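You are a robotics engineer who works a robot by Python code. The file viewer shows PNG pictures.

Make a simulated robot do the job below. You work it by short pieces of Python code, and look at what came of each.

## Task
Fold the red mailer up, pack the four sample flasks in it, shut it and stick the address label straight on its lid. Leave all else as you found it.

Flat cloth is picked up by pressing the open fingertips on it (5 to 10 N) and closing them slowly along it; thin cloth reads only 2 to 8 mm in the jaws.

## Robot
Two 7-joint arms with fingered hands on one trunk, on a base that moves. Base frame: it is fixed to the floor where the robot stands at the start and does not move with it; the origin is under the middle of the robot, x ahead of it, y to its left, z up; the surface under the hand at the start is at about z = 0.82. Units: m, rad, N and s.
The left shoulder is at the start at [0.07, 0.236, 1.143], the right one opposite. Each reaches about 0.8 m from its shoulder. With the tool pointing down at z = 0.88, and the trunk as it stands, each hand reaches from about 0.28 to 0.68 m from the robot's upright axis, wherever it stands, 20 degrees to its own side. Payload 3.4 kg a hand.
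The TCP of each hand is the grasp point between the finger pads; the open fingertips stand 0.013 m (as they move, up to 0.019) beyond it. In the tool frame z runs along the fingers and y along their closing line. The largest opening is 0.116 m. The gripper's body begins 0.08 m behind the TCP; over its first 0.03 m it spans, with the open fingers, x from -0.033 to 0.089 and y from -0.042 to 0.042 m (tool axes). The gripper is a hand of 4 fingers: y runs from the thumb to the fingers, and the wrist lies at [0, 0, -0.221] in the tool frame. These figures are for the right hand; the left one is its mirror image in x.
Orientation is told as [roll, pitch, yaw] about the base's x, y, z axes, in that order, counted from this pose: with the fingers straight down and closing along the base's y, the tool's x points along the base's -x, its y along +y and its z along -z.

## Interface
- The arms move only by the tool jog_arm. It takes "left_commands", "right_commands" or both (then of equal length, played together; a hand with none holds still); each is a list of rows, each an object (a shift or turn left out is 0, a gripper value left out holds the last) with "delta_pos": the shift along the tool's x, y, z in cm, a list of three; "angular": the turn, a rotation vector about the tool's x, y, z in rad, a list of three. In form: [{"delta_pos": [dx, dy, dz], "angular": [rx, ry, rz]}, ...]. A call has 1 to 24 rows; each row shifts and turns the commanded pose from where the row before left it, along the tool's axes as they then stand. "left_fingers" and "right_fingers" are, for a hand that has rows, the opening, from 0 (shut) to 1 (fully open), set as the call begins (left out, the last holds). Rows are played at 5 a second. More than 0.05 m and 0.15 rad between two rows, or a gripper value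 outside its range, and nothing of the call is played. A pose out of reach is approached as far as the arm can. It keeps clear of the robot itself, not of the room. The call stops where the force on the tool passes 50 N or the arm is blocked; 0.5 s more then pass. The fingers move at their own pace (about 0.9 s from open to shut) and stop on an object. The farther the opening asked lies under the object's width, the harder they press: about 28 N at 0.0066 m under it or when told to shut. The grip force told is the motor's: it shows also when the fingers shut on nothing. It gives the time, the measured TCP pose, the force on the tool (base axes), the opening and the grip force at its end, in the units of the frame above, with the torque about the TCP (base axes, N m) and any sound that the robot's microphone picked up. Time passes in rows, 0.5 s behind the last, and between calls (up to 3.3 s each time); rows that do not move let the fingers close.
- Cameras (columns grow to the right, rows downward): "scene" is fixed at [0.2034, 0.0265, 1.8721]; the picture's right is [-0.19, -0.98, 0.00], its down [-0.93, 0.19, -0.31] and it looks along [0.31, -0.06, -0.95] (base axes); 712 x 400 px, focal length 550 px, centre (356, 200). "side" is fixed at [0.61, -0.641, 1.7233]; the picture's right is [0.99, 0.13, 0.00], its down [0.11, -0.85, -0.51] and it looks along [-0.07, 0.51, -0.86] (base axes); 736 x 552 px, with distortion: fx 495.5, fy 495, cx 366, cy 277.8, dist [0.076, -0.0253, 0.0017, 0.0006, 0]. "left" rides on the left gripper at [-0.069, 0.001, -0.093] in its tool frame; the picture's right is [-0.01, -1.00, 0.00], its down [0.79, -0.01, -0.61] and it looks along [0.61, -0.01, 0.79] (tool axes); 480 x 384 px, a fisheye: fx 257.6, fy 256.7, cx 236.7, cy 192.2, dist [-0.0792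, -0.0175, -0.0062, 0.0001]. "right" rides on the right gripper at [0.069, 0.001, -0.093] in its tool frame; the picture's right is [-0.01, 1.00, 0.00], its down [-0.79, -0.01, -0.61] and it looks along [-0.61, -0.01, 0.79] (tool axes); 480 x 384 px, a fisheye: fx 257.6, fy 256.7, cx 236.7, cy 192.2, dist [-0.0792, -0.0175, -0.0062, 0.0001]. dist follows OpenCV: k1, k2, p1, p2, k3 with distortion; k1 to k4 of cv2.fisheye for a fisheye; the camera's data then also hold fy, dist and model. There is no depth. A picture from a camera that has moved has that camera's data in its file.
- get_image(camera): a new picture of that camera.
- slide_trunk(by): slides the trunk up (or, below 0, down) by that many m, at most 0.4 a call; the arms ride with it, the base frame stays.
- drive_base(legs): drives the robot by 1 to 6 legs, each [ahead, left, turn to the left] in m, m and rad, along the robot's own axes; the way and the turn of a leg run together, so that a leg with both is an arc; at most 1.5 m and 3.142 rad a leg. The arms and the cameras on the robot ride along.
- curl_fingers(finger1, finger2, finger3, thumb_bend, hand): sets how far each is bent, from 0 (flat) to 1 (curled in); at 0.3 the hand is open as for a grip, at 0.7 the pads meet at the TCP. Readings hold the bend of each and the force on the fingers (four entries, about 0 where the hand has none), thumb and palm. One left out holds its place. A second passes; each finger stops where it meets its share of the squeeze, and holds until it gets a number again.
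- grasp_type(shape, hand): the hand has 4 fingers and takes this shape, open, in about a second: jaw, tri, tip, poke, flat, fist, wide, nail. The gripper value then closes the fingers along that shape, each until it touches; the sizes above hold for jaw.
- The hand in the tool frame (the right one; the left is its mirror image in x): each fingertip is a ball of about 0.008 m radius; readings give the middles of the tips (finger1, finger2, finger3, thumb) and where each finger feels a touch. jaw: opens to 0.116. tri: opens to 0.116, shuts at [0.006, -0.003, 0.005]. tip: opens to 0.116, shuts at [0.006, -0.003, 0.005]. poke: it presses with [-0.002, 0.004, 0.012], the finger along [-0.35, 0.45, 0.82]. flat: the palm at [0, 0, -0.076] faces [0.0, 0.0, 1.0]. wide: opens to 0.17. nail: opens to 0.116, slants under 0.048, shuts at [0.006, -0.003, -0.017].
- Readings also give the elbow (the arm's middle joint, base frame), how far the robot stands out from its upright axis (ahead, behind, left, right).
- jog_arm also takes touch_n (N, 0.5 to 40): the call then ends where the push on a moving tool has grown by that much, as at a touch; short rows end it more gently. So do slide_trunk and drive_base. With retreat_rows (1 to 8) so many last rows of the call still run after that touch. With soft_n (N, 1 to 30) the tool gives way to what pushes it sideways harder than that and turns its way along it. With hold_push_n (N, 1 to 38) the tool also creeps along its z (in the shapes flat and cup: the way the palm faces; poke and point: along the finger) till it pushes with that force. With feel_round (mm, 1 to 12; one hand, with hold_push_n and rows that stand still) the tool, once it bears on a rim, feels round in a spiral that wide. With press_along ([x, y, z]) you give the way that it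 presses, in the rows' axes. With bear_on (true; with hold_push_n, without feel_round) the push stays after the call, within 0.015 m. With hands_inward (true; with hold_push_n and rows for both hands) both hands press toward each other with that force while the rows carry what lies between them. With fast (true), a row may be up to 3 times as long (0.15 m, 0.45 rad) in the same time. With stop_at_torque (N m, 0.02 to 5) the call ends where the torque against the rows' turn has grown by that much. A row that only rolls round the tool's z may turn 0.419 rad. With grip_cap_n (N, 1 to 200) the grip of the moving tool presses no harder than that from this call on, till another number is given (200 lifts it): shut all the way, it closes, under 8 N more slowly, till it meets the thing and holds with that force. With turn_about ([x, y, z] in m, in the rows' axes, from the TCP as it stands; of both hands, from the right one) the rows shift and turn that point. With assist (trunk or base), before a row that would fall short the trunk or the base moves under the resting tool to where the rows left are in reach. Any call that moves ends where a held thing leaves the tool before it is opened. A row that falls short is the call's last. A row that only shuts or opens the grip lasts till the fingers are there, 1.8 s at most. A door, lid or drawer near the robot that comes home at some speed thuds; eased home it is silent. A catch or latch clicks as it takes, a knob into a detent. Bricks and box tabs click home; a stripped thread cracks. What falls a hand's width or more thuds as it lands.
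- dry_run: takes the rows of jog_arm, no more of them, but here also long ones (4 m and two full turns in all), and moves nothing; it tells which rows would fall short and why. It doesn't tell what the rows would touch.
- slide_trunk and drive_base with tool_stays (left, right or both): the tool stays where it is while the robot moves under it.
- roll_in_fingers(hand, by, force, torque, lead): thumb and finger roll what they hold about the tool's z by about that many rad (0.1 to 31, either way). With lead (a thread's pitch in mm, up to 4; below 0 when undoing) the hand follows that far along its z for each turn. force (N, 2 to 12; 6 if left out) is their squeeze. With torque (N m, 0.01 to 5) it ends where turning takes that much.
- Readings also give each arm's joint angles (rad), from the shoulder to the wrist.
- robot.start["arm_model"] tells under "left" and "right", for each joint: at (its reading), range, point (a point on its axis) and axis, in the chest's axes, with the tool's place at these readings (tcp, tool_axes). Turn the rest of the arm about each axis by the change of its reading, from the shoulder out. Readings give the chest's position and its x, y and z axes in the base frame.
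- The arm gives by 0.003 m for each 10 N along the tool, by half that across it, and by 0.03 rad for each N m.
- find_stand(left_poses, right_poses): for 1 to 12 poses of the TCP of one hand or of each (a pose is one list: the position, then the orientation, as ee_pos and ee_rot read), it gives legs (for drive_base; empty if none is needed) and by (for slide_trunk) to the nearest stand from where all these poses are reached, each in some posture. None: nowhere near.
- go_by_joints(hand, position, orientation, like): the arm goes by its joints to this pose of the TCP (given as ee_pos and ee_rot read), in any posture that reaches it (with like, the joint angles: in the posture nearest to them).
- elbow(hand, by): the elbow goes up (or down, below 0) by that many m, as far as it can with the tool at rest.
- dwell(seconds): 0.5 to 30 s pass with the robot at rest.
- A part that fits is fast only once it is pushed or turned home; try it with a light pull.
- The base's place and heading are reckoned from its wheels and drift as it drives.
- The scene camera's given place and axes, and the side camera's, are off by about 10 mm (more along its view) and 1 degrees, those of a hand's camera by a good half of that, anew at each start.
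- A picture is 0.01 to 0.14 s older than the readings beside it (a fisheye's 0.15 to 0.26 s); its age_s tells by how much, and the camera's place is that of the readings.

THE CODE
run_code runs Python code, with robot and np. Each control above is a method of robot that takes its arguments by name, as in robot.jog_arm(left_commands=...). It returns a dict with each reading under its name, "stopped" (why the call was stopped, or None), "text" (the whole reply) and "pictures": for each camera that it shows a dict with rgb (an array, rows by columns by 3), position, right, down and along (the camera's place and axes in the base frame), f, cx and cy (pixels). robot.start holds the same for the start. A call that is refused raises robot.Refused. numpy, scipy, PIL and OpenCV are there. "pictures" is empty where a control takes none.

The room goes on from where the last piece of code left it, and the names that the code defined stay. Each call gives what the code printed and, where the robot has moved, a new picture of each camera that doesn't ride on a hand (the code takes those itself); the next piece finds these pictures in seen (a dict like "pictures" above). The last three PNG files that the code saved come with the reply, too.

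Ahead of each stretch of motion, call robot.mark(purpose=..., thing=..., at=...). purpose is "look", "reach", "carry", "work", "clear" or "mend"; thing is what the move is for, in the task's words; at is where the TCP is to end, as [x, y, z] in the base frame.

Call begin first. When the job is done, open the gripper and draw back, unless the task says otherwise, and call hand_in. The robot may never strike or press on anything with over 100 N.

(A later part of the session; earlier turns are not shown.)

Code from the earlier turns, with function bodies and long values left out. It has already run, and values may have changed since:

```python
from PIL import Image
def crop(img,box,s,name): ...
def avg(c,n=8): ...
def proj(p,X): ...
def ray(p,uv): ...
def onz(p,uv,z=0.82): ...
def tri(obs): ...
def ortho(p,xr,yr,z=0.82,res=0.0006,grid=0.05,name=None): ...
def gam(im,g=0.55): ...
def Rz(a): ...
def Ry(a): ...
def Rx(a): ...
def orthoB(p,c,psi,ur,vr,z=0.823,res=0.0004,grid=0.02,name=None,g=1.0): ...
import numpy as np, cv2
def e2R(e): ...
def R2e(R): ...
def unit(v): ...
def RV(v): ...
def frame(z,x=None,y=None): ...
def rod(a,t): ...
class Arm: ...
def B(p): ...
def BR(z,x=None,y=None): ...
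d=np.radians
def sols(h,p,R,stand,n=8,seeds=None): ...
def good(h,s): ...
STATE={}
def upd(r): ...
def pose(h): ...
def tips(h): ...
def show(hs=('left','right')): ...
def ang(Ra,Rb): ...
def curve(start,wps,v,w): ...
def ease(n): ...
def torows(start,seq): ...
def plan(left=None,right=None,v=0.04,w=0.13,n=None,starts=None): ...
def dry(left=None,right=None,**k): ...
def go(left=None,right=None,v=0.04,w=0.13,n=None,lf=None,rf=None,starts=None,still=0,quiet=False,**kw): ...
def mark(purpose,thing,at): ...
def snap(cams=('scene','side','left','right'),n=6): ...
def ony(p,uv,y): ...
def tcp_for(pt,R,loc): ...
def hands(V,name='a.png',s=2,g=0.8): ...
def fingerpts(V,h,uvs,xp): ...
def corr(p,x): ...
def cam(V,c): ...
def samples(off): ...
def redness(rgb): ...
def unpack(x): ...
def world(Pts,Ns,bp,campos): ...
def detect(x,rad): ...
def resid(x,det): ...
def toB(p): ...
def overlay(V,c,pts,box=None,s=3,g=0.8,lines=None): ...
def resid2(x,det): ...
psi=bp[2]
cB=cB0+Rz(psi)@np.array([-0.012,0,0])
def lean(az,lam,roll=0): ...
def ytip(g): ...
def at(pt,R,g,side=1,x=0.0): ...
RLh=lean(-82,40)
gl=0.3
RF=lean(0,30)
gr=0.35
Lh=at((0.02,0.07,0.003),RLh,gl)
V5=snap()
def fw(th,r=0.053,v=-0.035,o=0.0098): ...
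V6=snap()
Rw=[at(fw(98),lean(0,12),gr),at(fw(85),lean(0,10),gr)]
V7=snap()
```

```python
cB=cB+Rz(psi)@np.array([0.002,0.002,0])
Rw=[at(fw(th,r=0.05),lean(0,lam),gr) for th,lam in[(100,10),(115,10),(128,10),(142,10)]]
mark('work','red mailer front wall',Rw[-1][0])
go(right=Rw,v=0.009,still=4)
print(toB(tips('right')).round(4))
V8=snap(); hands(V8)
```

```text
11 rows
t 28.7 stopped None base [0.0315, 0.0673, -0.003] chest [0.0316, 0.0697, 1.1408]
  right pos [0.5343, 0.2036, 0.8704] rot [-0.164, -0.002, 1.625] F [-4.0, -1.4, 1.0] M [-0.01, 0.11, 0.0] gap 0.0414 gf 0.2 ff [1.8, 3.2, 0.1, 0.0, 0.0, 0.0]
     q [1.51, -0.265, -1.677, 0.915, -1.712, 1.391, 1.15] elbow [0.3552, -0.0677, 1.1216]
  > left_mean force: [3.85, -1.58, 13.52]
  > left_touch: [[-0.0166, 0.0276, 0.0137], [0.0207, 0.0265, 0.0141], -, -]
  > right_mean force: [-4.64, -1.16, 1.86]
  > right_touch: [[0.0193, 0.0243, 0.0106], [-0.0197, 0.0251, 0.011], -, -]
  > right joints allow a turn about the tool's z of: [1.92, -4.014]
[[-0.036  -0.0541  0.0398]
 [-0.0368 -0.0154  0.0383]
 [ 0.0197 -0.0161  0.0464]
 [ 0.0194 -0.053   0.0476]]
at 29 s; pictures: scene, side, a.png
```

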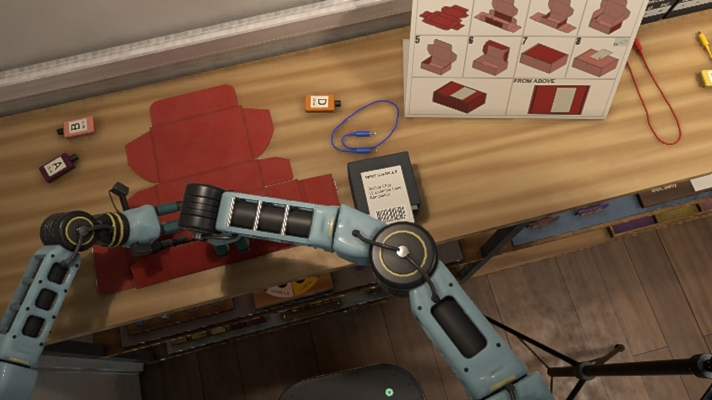

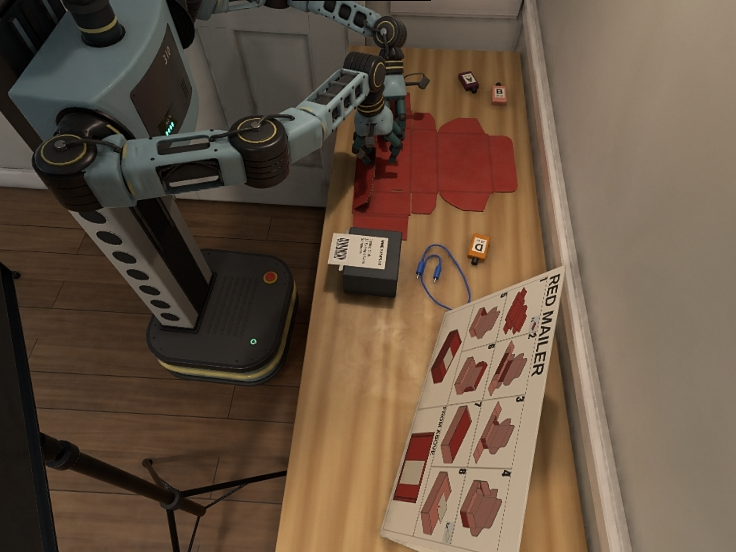

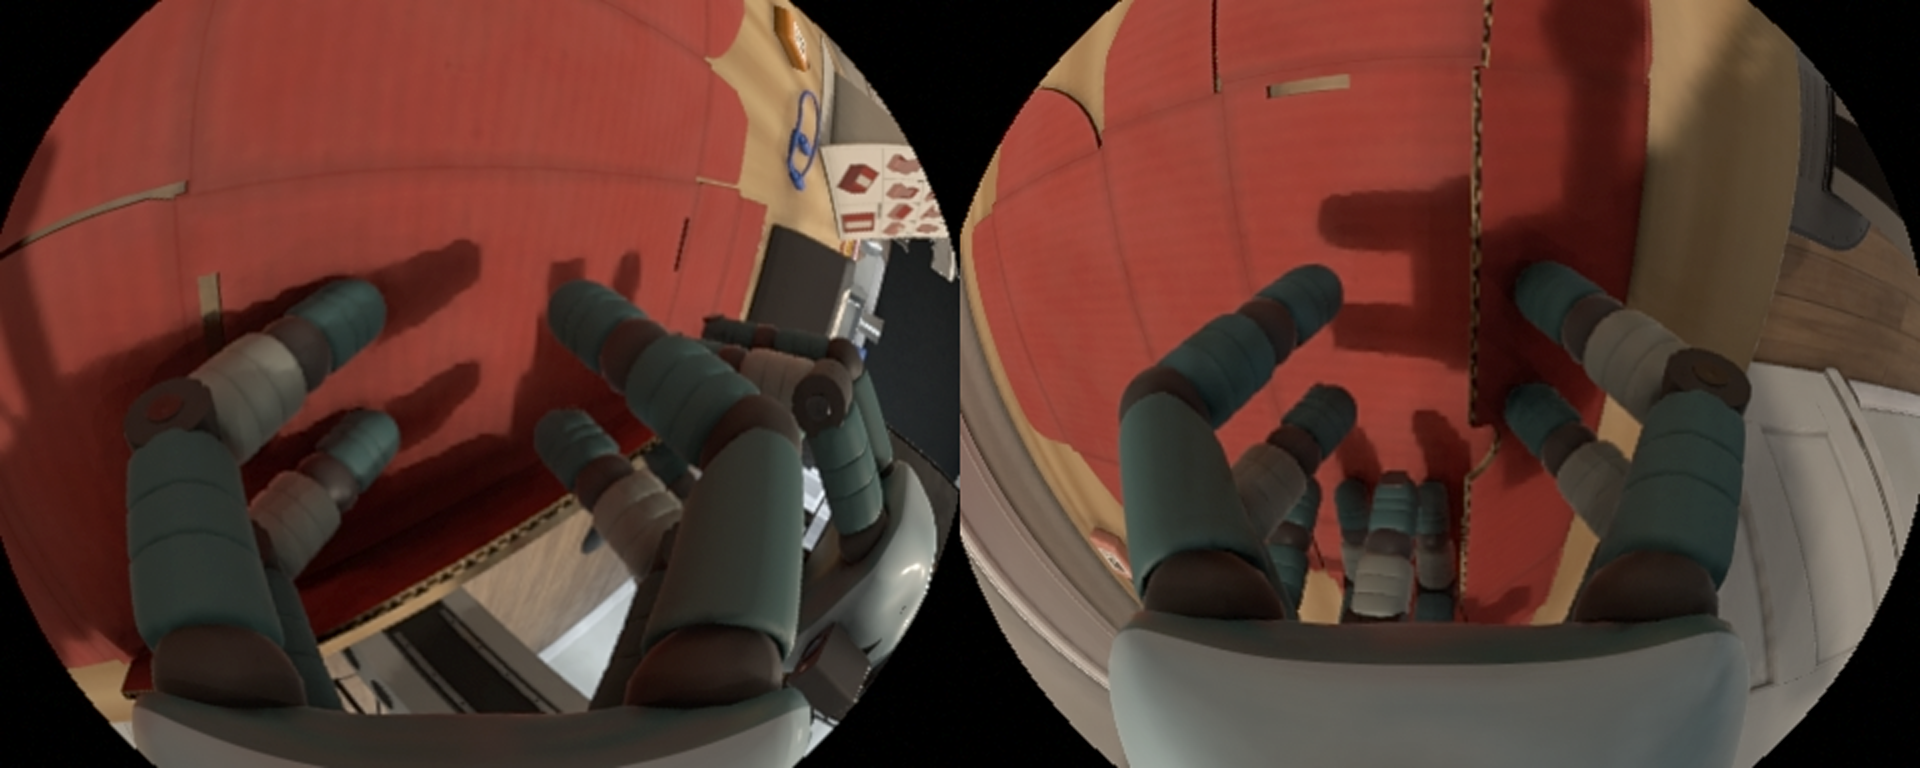

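```python
for s_ in (2,4):
    r=upd(robot.dwell(seconds=s_)); print(STATE['t'],STATE['right_wrist_force'],STATE['right_finger forces'],STATE.get('right_mean force'),STATE['right_ee_pos'])
print(STATE['text'])
```

```text
30.7 [-4.3, -0.9, 2.4] [2.3, 2.6, 0.0, 0.1, 0.1, 0.1] [-5.16, -0.89, 2.24] [0.5343, 0.2036, 0.8704]
34.7 [-5.0, -0.7, 2.9] [2.3, 2.7, 0.0, 0.0, 0.0, 0.1] [-4.83, -0.96, 1.99] [0.5344, 0.2036, 0.8704]
t: 34.7
left_ee_pos: [0.5582, 0.291, 0.8503]
left_ee_rot: [-0.698, -0.007, 0.196]
left_wrist_force: [4.6, -1.0, 13.8]
left_mean force: [3.62, -1.3, 13.67]
left_moment: [0.11, 0.04, -0.02]
left_finger_gap: 0.0346
left_grasp_force: 0.1
left_shape: jaw
left_bend: [0.58, 0.58, 0.58, 0.58]
left_finger forces: [4.0, 9.9, 0.0, 0.1, 0.0, 0.0]
left_fingertips: [[-0.0196, 0.0263, 0.0054], [0.0195, 0.0245, 0.0047], [0.0187, -0.0255, 0.0053], [-0.0187, -0.0246, 0.0047]]
left_touch: [[-0.0172, 0.0282, 0.0134], [0.0199, 0.0266, 0.0139], -, -]
left_joint angles: [0.995, 1.038, -1.155, 1.504, -1.22, 1.096, -1.145]
left_elbow: [0.2404, 0.5279, 1.0606]
right_ee_pos: [0.5344, 0.2036, 0.8704]
right_ee_rot: [-0.164, -0.002, 1.625]
right_wrist_force: [-5.0, -0.7, 2.9]
right_mean force: [-4.83, -0.96, 1.99]
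right_moment: [0.0, 0.16, 0.01]
right_finger_gap: 0.0411
right_grasp_force: 0.0
right_shape: jaw
right_bend: [0.56, 0.56, 0.56, 0.56]
right_finger forces: [2.3, 2.7, 0.0, 0.0, 0.0, 0.1]
right_fingertips: [[0.0189, 0.0286, 0.0055], [-0.0187, 0.0274, 0.0051], [-0.0186, -0.0277, 0.0056], [0.0183, -0.0275, 0.0043]]
right_touch: [[0.0184, 0.0256, 0.0095], [-0.0192, 0.0255, 0.0104], -, -]
right_joint angles: [1.51, -0.265, -1.677, 0.913, -1.712, 1.391, 1.148]
right_elbow: [0.3552, -0.0677, 1.1216]
trunk travel left (down, up): [-0.647, 0.293]
robot x, y, heading: [0.0315, 0.0673, -0.003]
stands out: [0.607, 0.263, 0.527, 0.3]
chest position: [0.0317, 0.0698, 1.1408]
chest axes: [[1.0, -0.0007, -0.0008], [0.0007, 1.0, -0.0005], [0.0008, 0.0005, 1.0]]
at 35 s; pictures: scene, side
```

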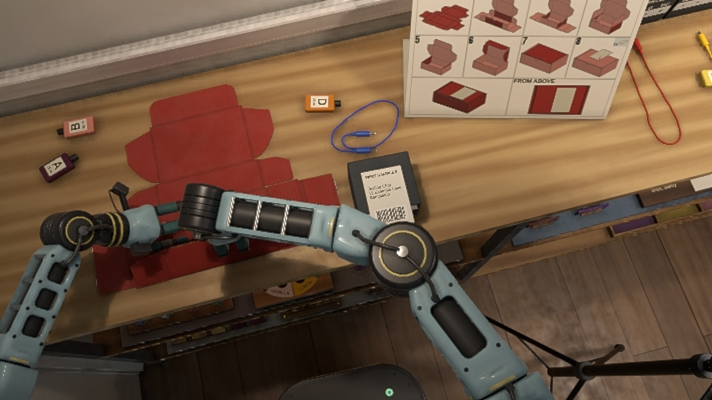

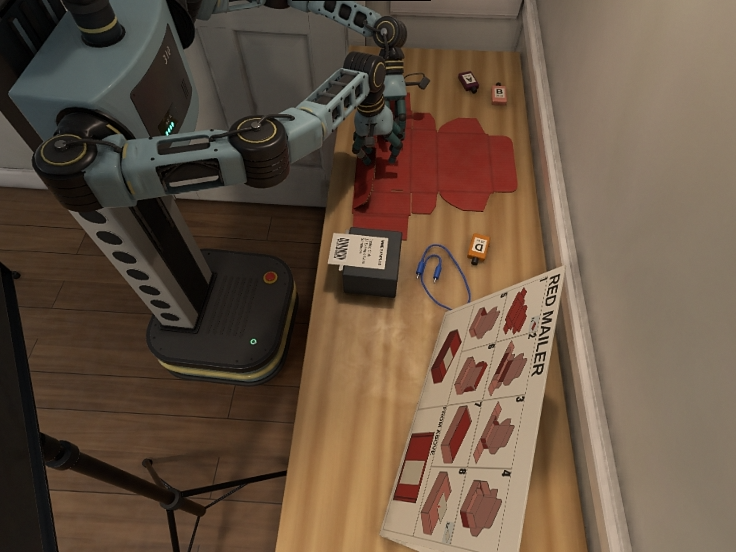

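```python
Rw=[at(fw(th,r=0.052),lean(0,lam),gr) for th,lam in[(125,10),(105,10),(83,10)]]
mark('work','red mailer front wall',Rw[-1][0])
go(right=Rw,v=0.01,starts={'right':at(fw(142,r=0.05),lean(0,10),gr)},still=5)
print(toB(tips('right')).round(4))
V9=snap(); hands(V9)
```

```text
12 rows
t 38.1 stopped None base [0.0315, 0.0673, -0.003] chest [0.031, 0.0706, 1.1408]
  right pos [0.4882, 0.201, 0.8822] rot [-0.168, -0.003, 1.623] F [0.1, 0.1, 0.4] M [0.01, 0.01, -0.03] gap 0.0409 gf 0.0 ff [0.1, 0.1, 0.0, 0.0, 0.0, 0.0]
     q [1.55, -0.164, -1.676, 1.227, -1.723, 1.428, 1.358] elbow [0.3659, -0.0938, 1.1322]
  > left_mean force: [2.31, -1.08, 14.62]
  > left_touch: [[-0.0174, 0.0275, 0.0139], [0.02, 0.027, 0.0137], -, -]
  > right_mean force: [-0.18, -0.08, 0.14]
  > right joints allow a turn about the tool's z of: [1.571, -4.363]
[[-0.082  -0.0537  0.0489]
 [-0.0808 -0.0161  0.0496]
 [-0.0264 -0.0163  0.0584]
 [-0.0269 -0.0532  0.0595]]
at 38 s; pictures: scene, side, a.png
```

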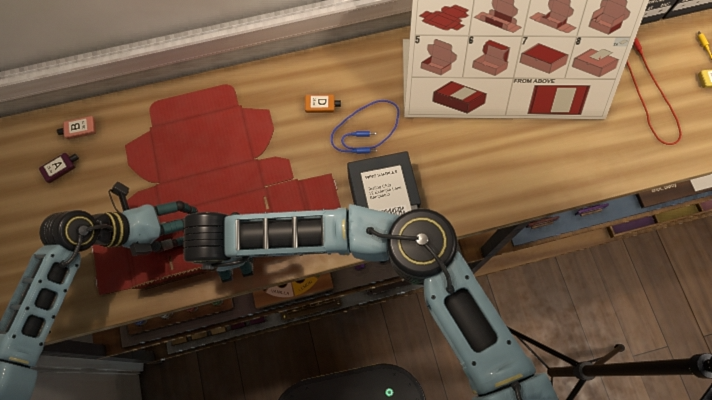

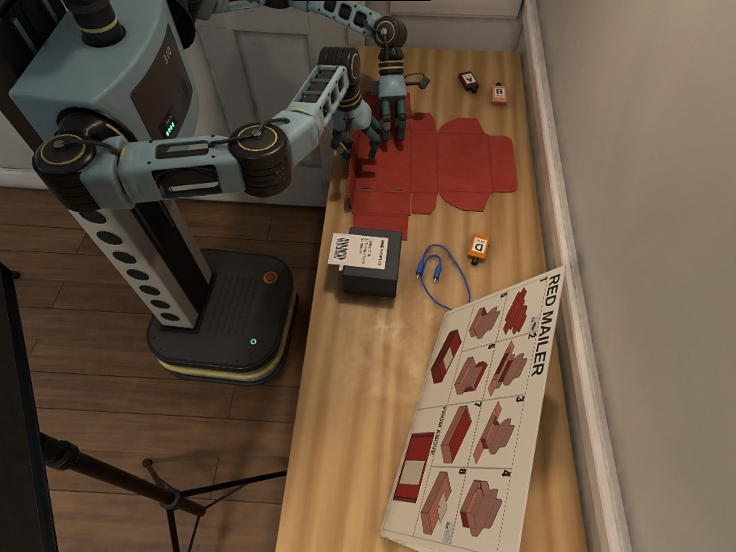

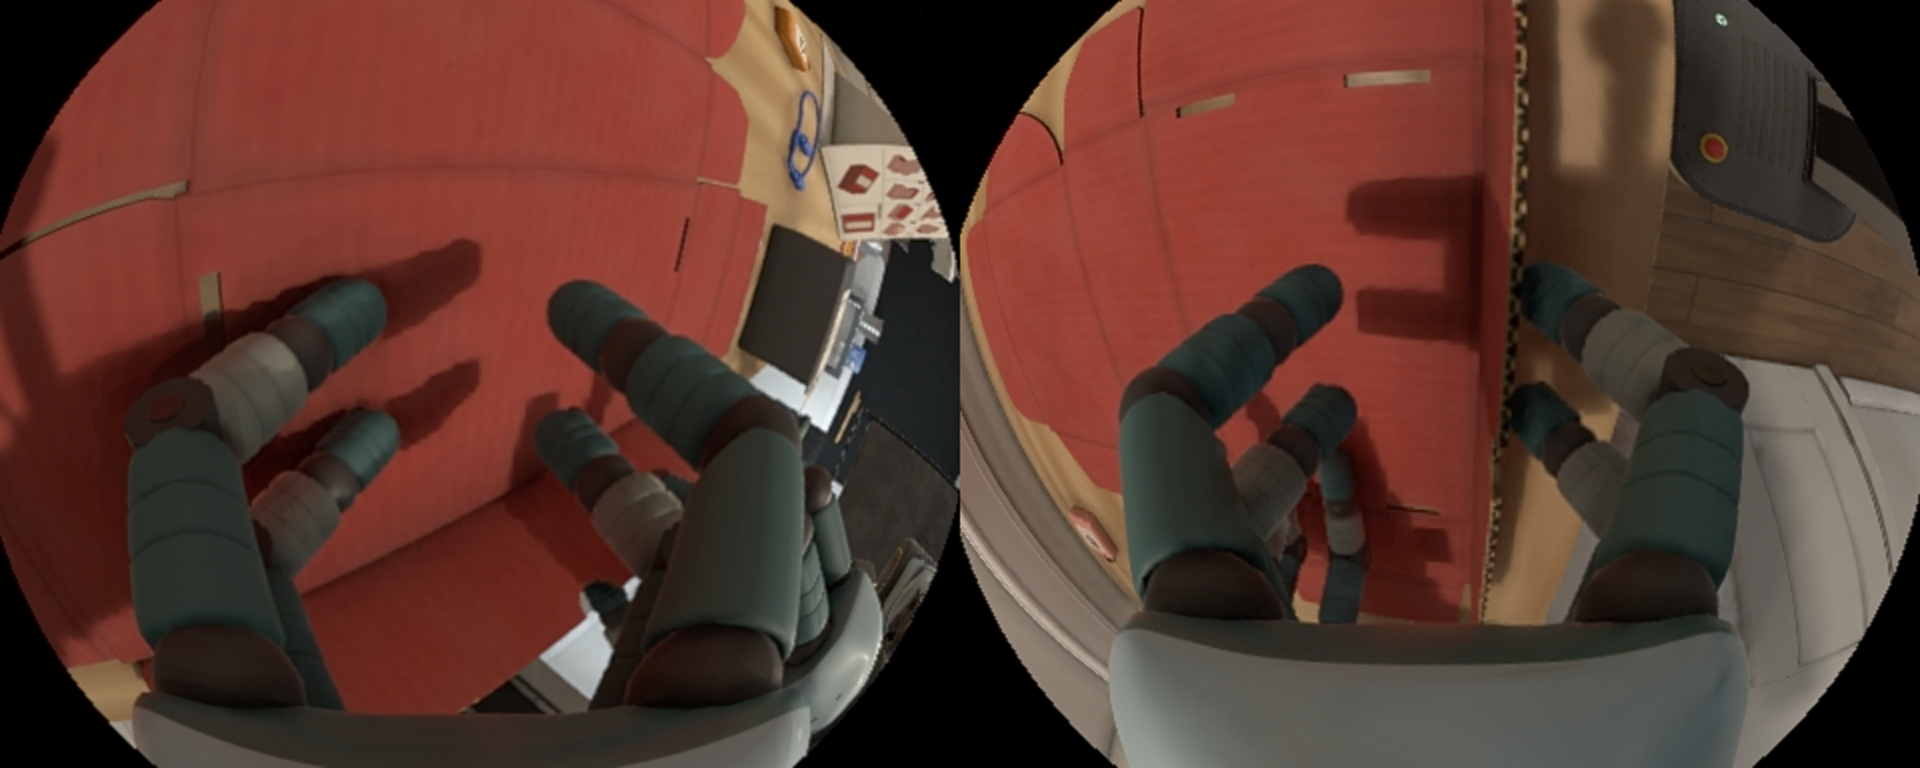

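```python
RP=lean(0,10)
pinch=(B((-0.0745,0.0,0.040)),RP)
DR=0.08
def atD(pt,R,g,side=1,x=0.0): return at((pt[0]-DR,pt[1],pt[2]),R,g,side,x)
# left hand: finger2 (x=+0.019, the robot's side) is the pusher
gl=0.8
RL1=lean(-84,52)
Lw=[at((0.02,0.085,0.035),RLh,0.3),atD((0.12,0.17,0.06),lean(-84,48),gl,x=0.019),atD((0.12,0.195,0.022),RL1,gl,x=0.019)]
Rw=[(B((-0.068,-0.02,0.048)),RP),pinch]
dry(left=Lw,right=Rw)
ins=[atD((0.12,0.16,0.012),lean(-84,60),gl,x=0.019),atD((0.12,0.098,0.009),lean(-84,72),gl,x=0.019)]
for w_ in Lw+ins: print((w_[0]-0.221*w_[1][:,2]).round(3))
dry(left=Lw+ins);
```

```text
6 rows: every row is in reach
left fingertips at the last pose, as now bent (base frame): [[0.61, 0.424, 0.862], [0.573, 0.418, 0.862], [0.578, 0.387, 0.903], [0.615, 0.394, 0.902]]
right fingertips at the last pose, as now bent (base frame): [[0.441, 0.215, 0.852], [0.439, 0.253, 0.852], [0.494, 0.256, 0.862], [0.495, 0.218, 0.863]]
[0.532 0.448 1.047]
[0.57  0.544 1.075]
[0.566 0.582 1.027]
[0.565 0.57  0.995]
[0.563 0.537 0.953]
8 rows: every row is in reach
left fingertips at the last pose, as now bent (base frame): [[0.614, 0.336, 0.854], [0.576, 0.33, 0.854], [0.579, 0.315, 0.903], [0.616, 0.321, 0.902]]
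at 38 s; pictures: scene, side
```

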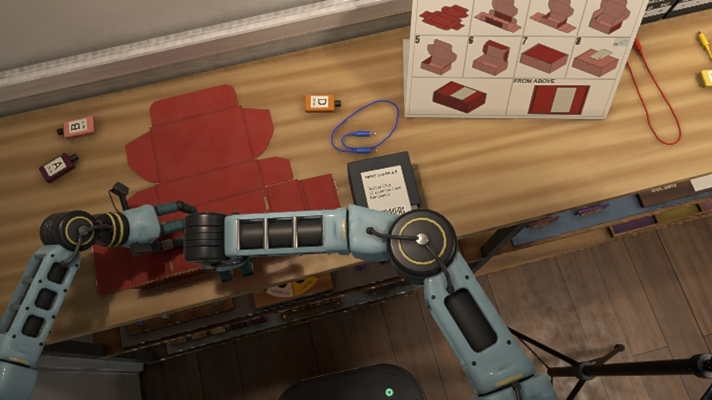

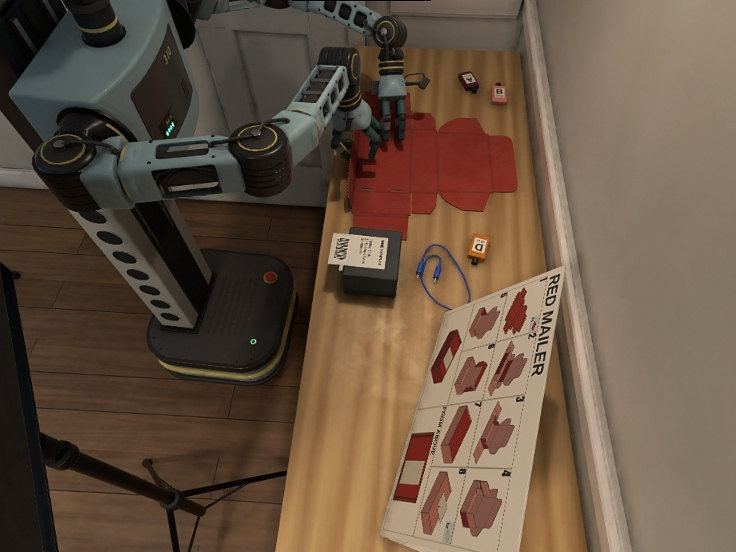

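```python
mark('reach','red mailer front wall',pinch[0])
go(left=[at((0.02,0.08,0.035),RLh,0.3),atD((0.12,0.15,0.075),lean(-84,46),0.3,x=0.019)],right=Rw,v=0.025,quiet=True)
go(left=[Lw[-1]],right=[pinch],n=6,lf=gl,rf=0.0,grip_cap_n=20)
print(toB(tips('right')).round(4))
def about(P,piv,rv):
    M=RV(Rz(psi)@np.asarray(rv,float)); c=B(piv); return (c+M@(P[0]-c),M@P[1])
def shift(P,s): return (P[0]+Rz(psi)@np.asarray(s,float),P[1])
p_in=pinch
W=[shift(p_in,(-0.04,0,0.001)),shift(about(p_in,(0,-0.115,-0.003),(d(1.5),0,0)),(-0.072,0,0.001)),shift(about(p_in,(0,-0.115,-0.003),(d(11),0,0)),(-DR,0,0.001))]
mark('work','red mailer',W[-1][0])
if STATE['right_finger_gap']<0.006: go(right=W,v=0.015,w=0.05)
P_roll=W[-1]
V10=snap(); hands(V10)
```

```text
6 rows
t 42.4 stopped None base [0.0315, 0.0673, -0.003] chest [0.0336, 0.0702, 1.1405]
  left pos [0.5933, 0.4092, 0.8878] rot [-0.906, -0.002, 0.163] F [-0.4, -0.4, 0.8] M [0.04, 0.0, 0.01] gap 0.0928 gf 0.0 ff [0.0, 0.0, 0.0, 0.1, 0.1, 0.1]
     q [1.056, 0.93, -1.005, 0.864, -0.979, 1.494, -1.632] elbow [0.2675, 0.5111, 1.0637]
  right pos [0.4672, 0.2357, 0.8625] rot [-0.178, -0.001, 1.623] F [0.5, 1.2, 1.0] M [-0.03, -0.04, 0.0] gap 0.0 gf 10.6 ff [1.7, 1.8, 1.7, 0.0, 2.0, 0.0]
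     q [1.513, -0.286, -1.705, 1.141, -1.749, 1.408, 1.405] elbow [0.3557, -0.0645, 1.1207]
  > right_touch: [[0.0177, 0.0014, 0.0058], [-0.0191, 0.0019, 0.0052], [-0.0181, -0.0011, 0.0056], [0.0186, -0.0011, 0.0047]]
  > left joints allow a turn about the tool's z of: [1.396, -4.712]
  > right joints allow a turn about the tool's z of: [1.571, -4.363]
[[-0.081  -0.0182  0.0326]
 [-0.0806  0.0199  0.0332]
 [-0.0652  0.0196  0.0359]
 [-0.0649 -0.0189  0.0358]]
9 rows
t 44.9 stopped None base [0.0315, 0.0673, -0.003] chest [0.0338, 0.0711, 1.1425]
  right pos [0.3856, 0.2206, 0.8849] rot [-0.173, -0.185, 1.625] F [0.3, 0.0, -0.7] M [-0.2, -0.02, 0.04] gap 0.0016 gf 20.2 ff [19.1, 18.8, 17.2, 0.0, 21.0, 0.0]
     q [1.539, -0.051, -1.672, 1.695, -1.819, 1.319, 1.745] elbow [0.3732, -0.1263, 1.1329]
  > right_touch: [[0.0187, 0.0015, 0.0034], [-0.0183, 0.0025, 0.0036], [-0.018, -0.0009, 0.0039], [0.0184, -0.002, 0.0037]]
  > right joints allow a turn about the tool's z of: [1.571, -4.712]
at 45 s; pictures: scene, side, a.png
```

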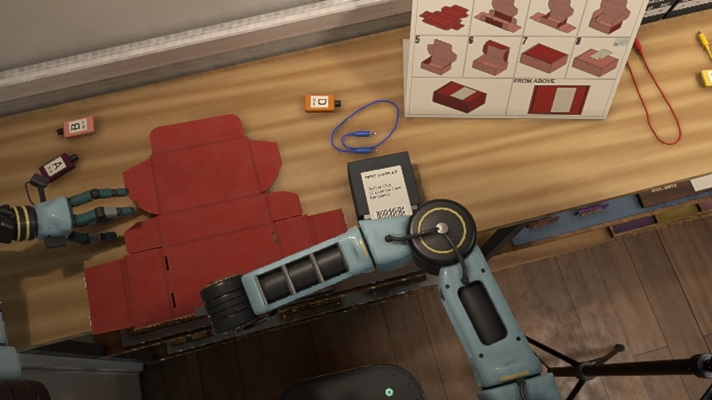

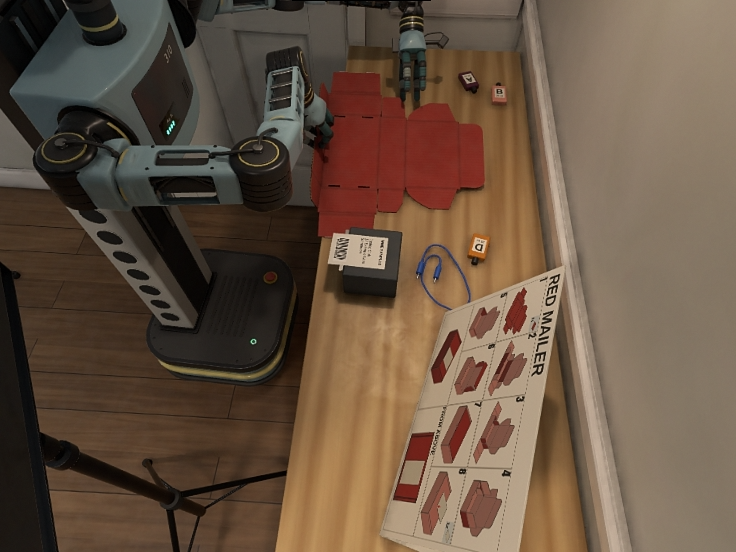

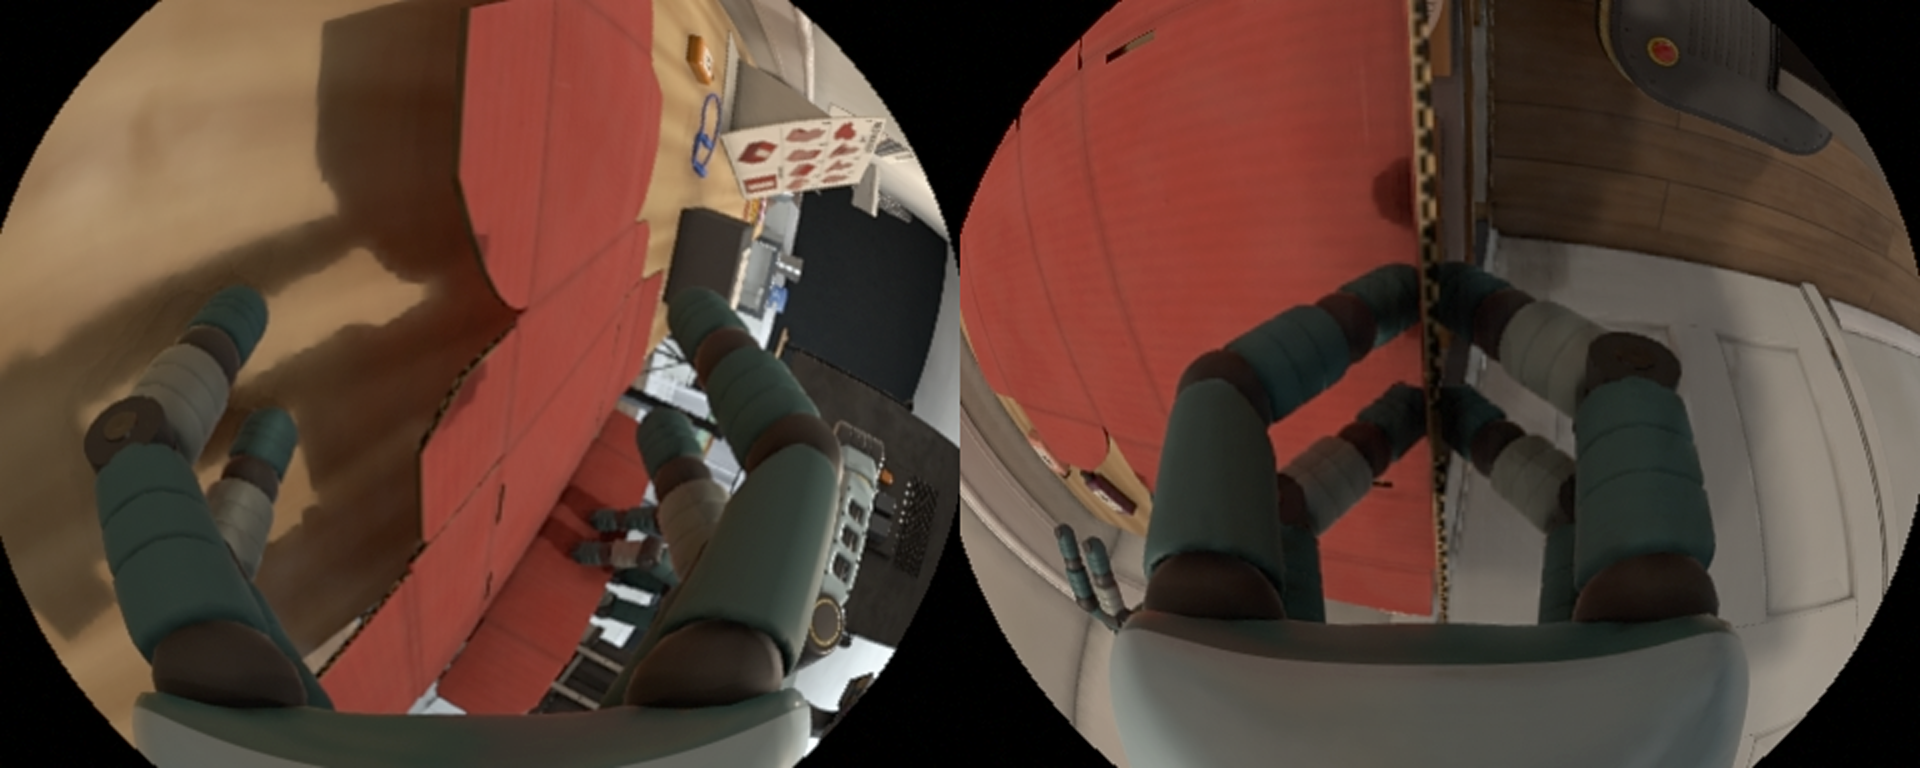

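```python
lib3 = r'''
def H4(R=np.eye(3),t=(0,0,0)):
    M=np.eye(4); M[:3,:3]=R; M[:3,3]=t; return M
def hinge(pt,axis,deg):
    R=RV(unit(axis)*np.radians(deg)); pt=np.asarray(pt,float); return H4(R,pt-R@pt)
A0=dict(front=0,back=0,lid=0,tuck=0,dustL=0,dustR=0,eFL=0,eFR=0,eBL=0,eBR=0,sL=0,sR=0,t1L=0,t2L=0,t1R=0,t2R=0)
def panels(A):
    A={**A0,**A}; z=-0.0015; out={}
    def add(n,T,pts): out[n]=(T,np.c_[np.array(pts,float)/1000,np.full(len(pts),z)])
    I=np.eye(4); add('floor',I,[(-67,-109),(67,-109),(67,109),(-67,109)])
    Tf=hinge((-.067,0,z),(0,1,0),A['front']); add('front',Tf,[(-67,-106),(-131,-106),(-131,-10),(-121,0),(-131,10),(-131,106),(-67,106)])
    Tb=hinge((.067,0,z),(0,-1,0),A['back']); add('back',Tb,[(67,-106),(131,-106),(131,106),(67,106)])
    Tl=Tb@hinge((.131,0,z),(0,-1,0),A['lid']); add('lid',Tl,[(131,-97),(261,-97),(261,97),(131,97)])
    Tt=Tl@hinge((.261,0,z),(0,-1,0),A['tuck']); add('tuck',Tt,[(261,-92),(300,-92),(314,-86),(319.5,-73),(319.5,73),(314,86),(300,92),(261,92)])
    for s,n in((1,'L'),(-1,'R')):
        m=lambda P:[(a,b*s) for a,b in P]
        add('dust'+n,Tl@hinge((0,.097*s,z),(s,0,0),A['dust'+n]),m([(133,97),(136,110),(144,122),(165,139),(190,152.5),(234,152.5),(254,97)]))
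        add('eF'+n,Tf@hinge((0,.106*s,z),(s,0,0),A['eF'+n]),m([(-70,106),(-70,163),(-74,167),(-113,167),(-127,141),(-129,106)]))
        add('eB'+n,Tb@hinge((0,.106*s,z),(s,0,0),A['eB'+n]),m([(70,106),(70,163),(74,167),(113,167),(127,141),(129,106)]))
        Ts=hinge((0,.109*s,z),(s,0,0),A['s'+n]); add('s'+n,Ts,m([(-67,109),(-67,173.5),(67,173.5),(67,109)]))
        T1=Ts@hinge((0,.1735*s,z),(s,0,0),A['t1'+n]); add('t1'+n,T1,m([(-63.5,173.5),(-63.5,180.5),(63.5,180.5),(63.5,173.5)]))
        T2=T1@hinge((0,.1805*s,z),(s,0,0),A['t2'+n]); add('t2'+n,T2,m([(-63.5,180.5),(-60.5,243),(60.5,243),(63.5,180.5)]))
        for k in(1,-1): add('slot%s%d'%(n,k),I,m([(21.5*k,99),(48.5*k,99),(48.5*k,104),(21.5*k,104)]))
    return out
def wire(A,T=None):
    T=H4(Rz(psi),cB) if T is None else T; L={}
    for n,(M,P) in panels(A).items():
        W=T@M; Q=P@W[:3,:3].T+W[:3,3]; L[n]=np.vstack([Q,Q[:1]])
    return L
def sheet(V,A,T=None,name='a.png',sc=(40,70,400,380),sd=(270,30,560,290),pts=None):
    L=list(wire(A,T).values())
    a=overlay(V,'scene',pts,sc,3,lines=L); b=overlay(V,'side',pts,sd,3,lines=L)
    h=max(a.shape[0],b.shape[0]); pad=lambda i:np.pad(i,((0,h-i.shape[0]),(0,0),(0,0)))
    Image.fromarray(np.hstack([pad(a),pad(b)])).save(name)
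    Image.fromarray(np.hstack([overlay(V,c,pts,None,2,lines=L) for c in('left','right')])).save('h_'+name)
'''
open('lib3.py','w').write(lib3); exec(lib3)
pp,RR=pose('right')
Tg=np.linalg.inv(H4(RP,pinch[0]))@H4(Rz(psi),cB)
Tnow=H4(RR,pp)@Tg
sheet(V10,dict(front=80,sR=10,eBR=10,dustR=10),Tnow)
print(toB(wire(dict(front=80),Tnow)['eBL']).round(3)+[DR,0,0], toB(tips('left')).round(3)+[DR,0,0])
```

```text
[[0.068 0.102 0.04 ]
 [0.068 0.158 0.051]
 [0.072 0.162 0.052]
 [0.111 0.162 0.052]
 [0.125 0.137 0.047]
 [0.127 0.102 0.04 ]
 [0.068 0.102 0.04 ]] [[0.157 0.2   0.019]
 [0.12  0.195 0.02 ]
 [0.127 0.129 0.104]
 [0.165 0.133 0.103]]
at 45 s; pictures: a.png, h_a.png
```

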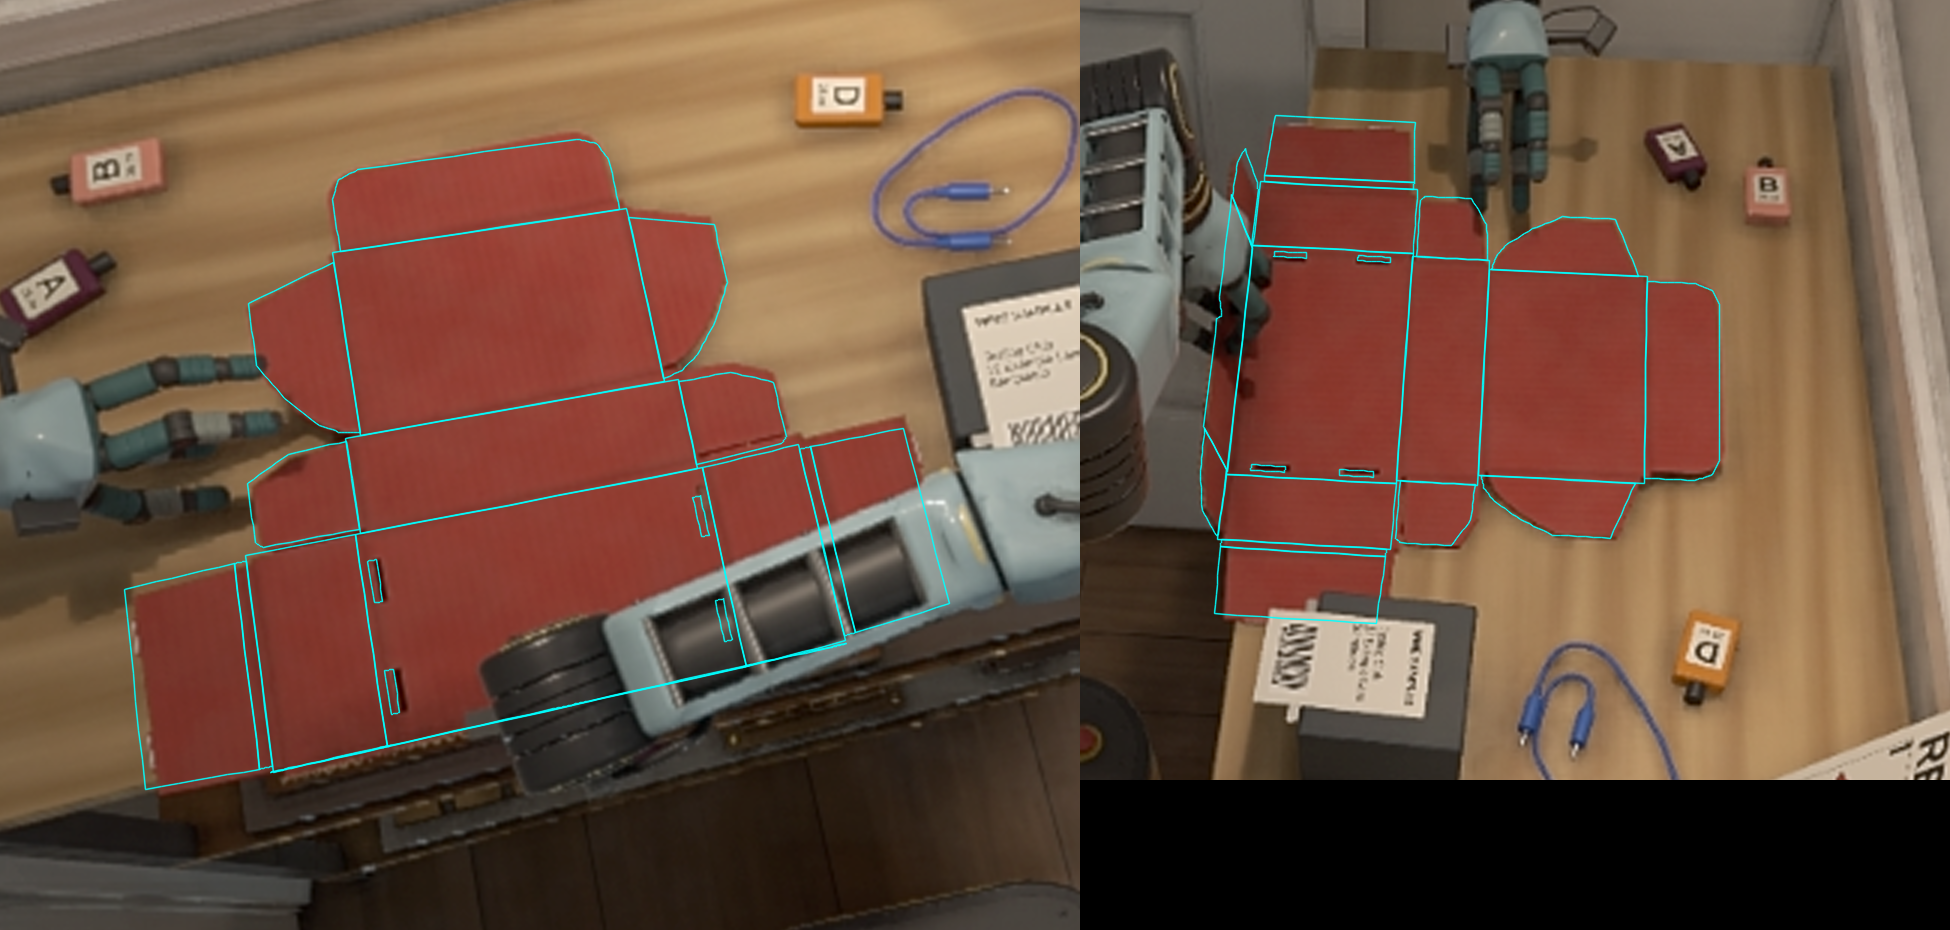

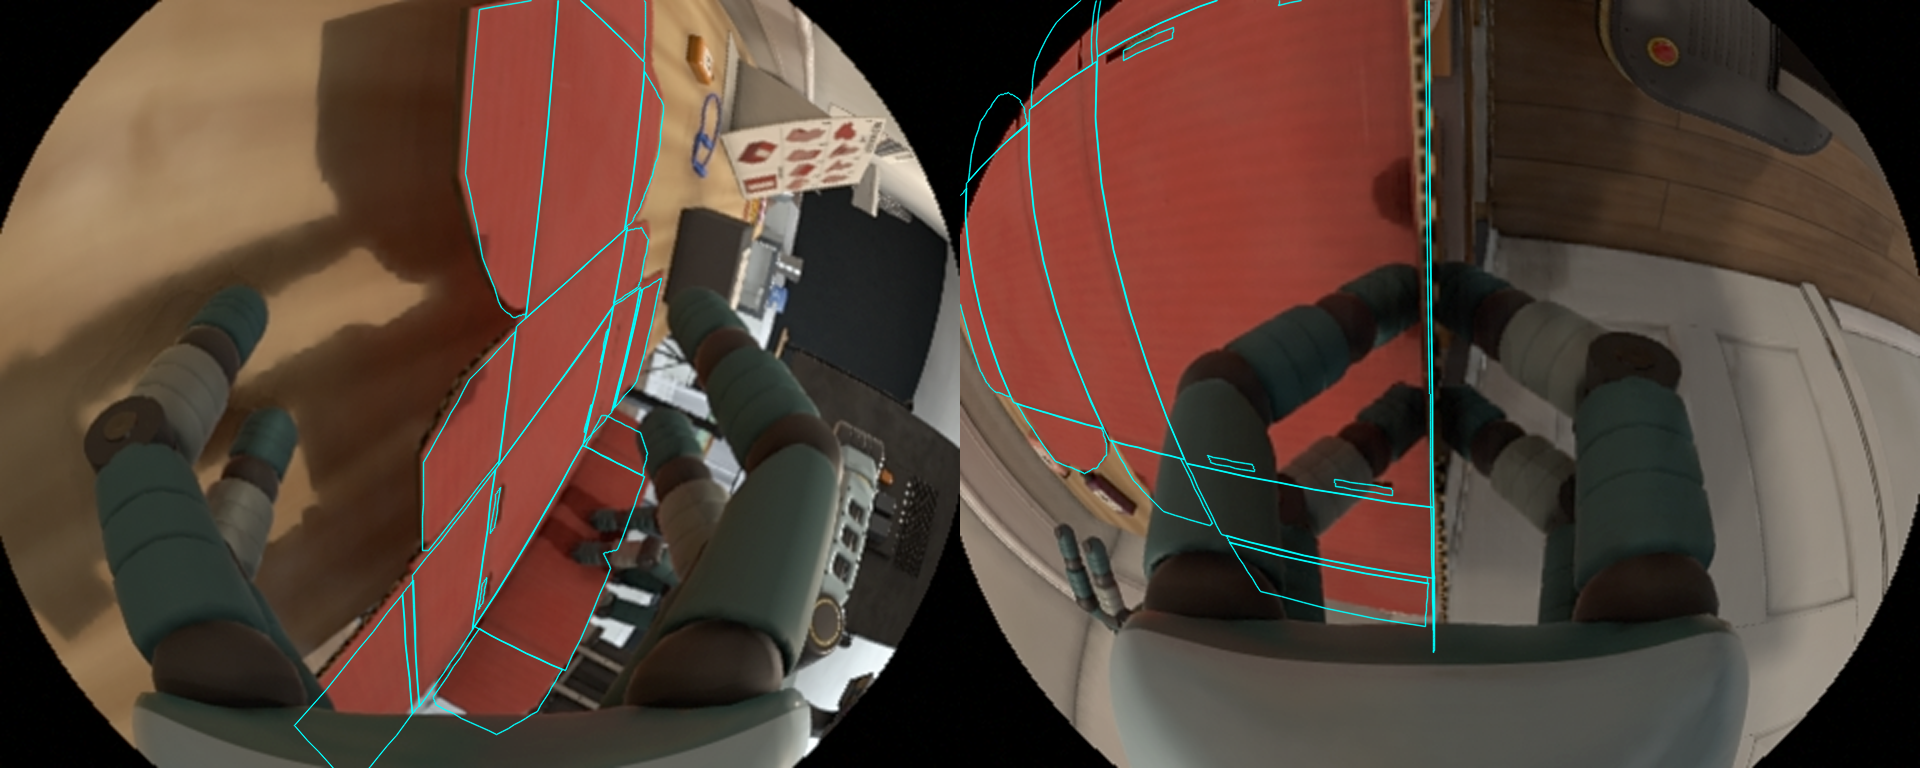

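```python
ins=[atD((0.12,0.16,0.012),lean(-84,60),gl,x=0.019),atD((0.12,0.097,0.0095),lean(-84,72),gl,x=0.019)]
mark('reach','red mailer back wall',ins[-1][0])
go(left=ins,v=0.018,w=0.08)
P_lvl=shift(p_in,(-DR,0,-0.002))
mark('work','red mailer',P_lvl[0])
go(right=[P_lvl],v=0.012,w=0.05)
cB=cB+Rz(psi)@np.array([-DR,0,0])
gr=0.9; RHo=lean(0,16)
hold=at((-0.008,0.0,0.002),RHo,gr,side=-1)
mark('work','red mailer',hold[0])
go(right=[P_lvl],n=1,still=1,rf=gr,quiet=True)
go(right=[at((-0.008,0.0,0.022),RHo,gr,side=-1),hold],v=0.008,w=0.05,still=1)
print(toB(tips('right')).round(4),toB(tips('left')).round(4))
V11=snap(); sheet(V11,dict(front=80,back=22))
```

```text
6 rows
t 46.8 stopped None base [0.0315, 0.0673, -0.003] chest [0.0338, 0.0709, 1.1424]
  left pos [0.5965, 0.329, 0.8869] rot [-1.257, -0.002, 0.144] F [3.3, 5.1, -0.3] M [0.1, -0.05, -0.31] gap 0.0929 gf 0.1 ff [0.1, 4.9, 0.1, 0.0, 0.0, 0.0]
     q [0.883, 0.806, -0.88, 0.848, -0.74, 1.449, -1.735] elbow [0.2699, 0.487, 1.0263]
  > left_touch: [-, [0.0236, 0.037, -0.0584], -, -]
  > right_touch: [[0.0189, 0.0007, 0.0044], [-0.0196, 0.0005, 0.0041], [-0.0192, -0.0022, 0.004], [0.0191, -0.0022, 0.0035]]
  > left joints allow a turn about the tool's z of: [1.222, -4.887]
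5 rows
t 48.4 stopped None base [0.0315, 0.0673, -0.003] chest [0.0338, 0.071, 1.1424]
  right pos [0.3864, 0.2317, 0.863] rot [-0.179, -0.02, 1.625] F [-0.8, -2.5, 0.0] M [0.08, 0.01, -0.24] gap 0.0022 gf 20.1 ff [20.8, 17.0, 21.5, 0.1, 15.3, 0.1]
     q [1.534, -0.229, -1.728, 1.484, -1.778, 1.417, 1.691] elbow [0.3612, -0.0774, 1.1254]
  > left_touch: [[-0.0194, 0.0474, -0.0199], [0.0219, 0.0332, -0.0603], -, -]
  > right_touch: [[0.0186, 0.001, 0.0042], [-0.0181, 0.0, 0.004], [-0.0191, -0.0025, 0.0043], [0.0196, -0.002, 0.0024]]
  > right joints allow a turn about the tool's z of: [1.396, -4.538]
8 rows
t 51.7 stopped None base [0.0315, 0.0673, -0.003] chest [0.0322, 0.0718, 1.1422]
  right pos [0.3933, 0.2326, 0.8172] rot [-0.296, -0.004, 1.627] F [-2.1, -1.4, 9.0] M [-0.02, -0.55, -0.07] gap 0.106 gf 0.1 ff [0.0, 0.0, 3.1, 0.1, 5.8, 0.0]
     q [1.489, -0.278, -1.861, 1.466, -1.927, 1.342, 1.782] elbow [0.3521, -0.0651, 1.1111]
  > left_touch: [[-0.0179, 0.0491, -0.008], [0.0204, 0.0481, -0.0145], -, -]
  > right_touch: [-, -, [-0.0193, -0.0599, 0.0104], [0.0175, -0.0611, 0.01]]
  > right joints allow a turn about the tool's z of: [1.571, -4.712]
[[-0.1239 -0.0175 -0.0278]
 [-0.1234  0.021  -0.028 ]
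 [-0.0075  0.0212  0.0086]
 [-0.0067 -0.0166  0.0072]] [[0.1588 0.1018 0.0102]
 [0.1204 0.0967 0.0095]
 [0.1233 0.0641 0.1136]
 [0.1618 0.0669 0.1131]]
at 52 s; pictures: scene, side, a.png, h_a.png
```

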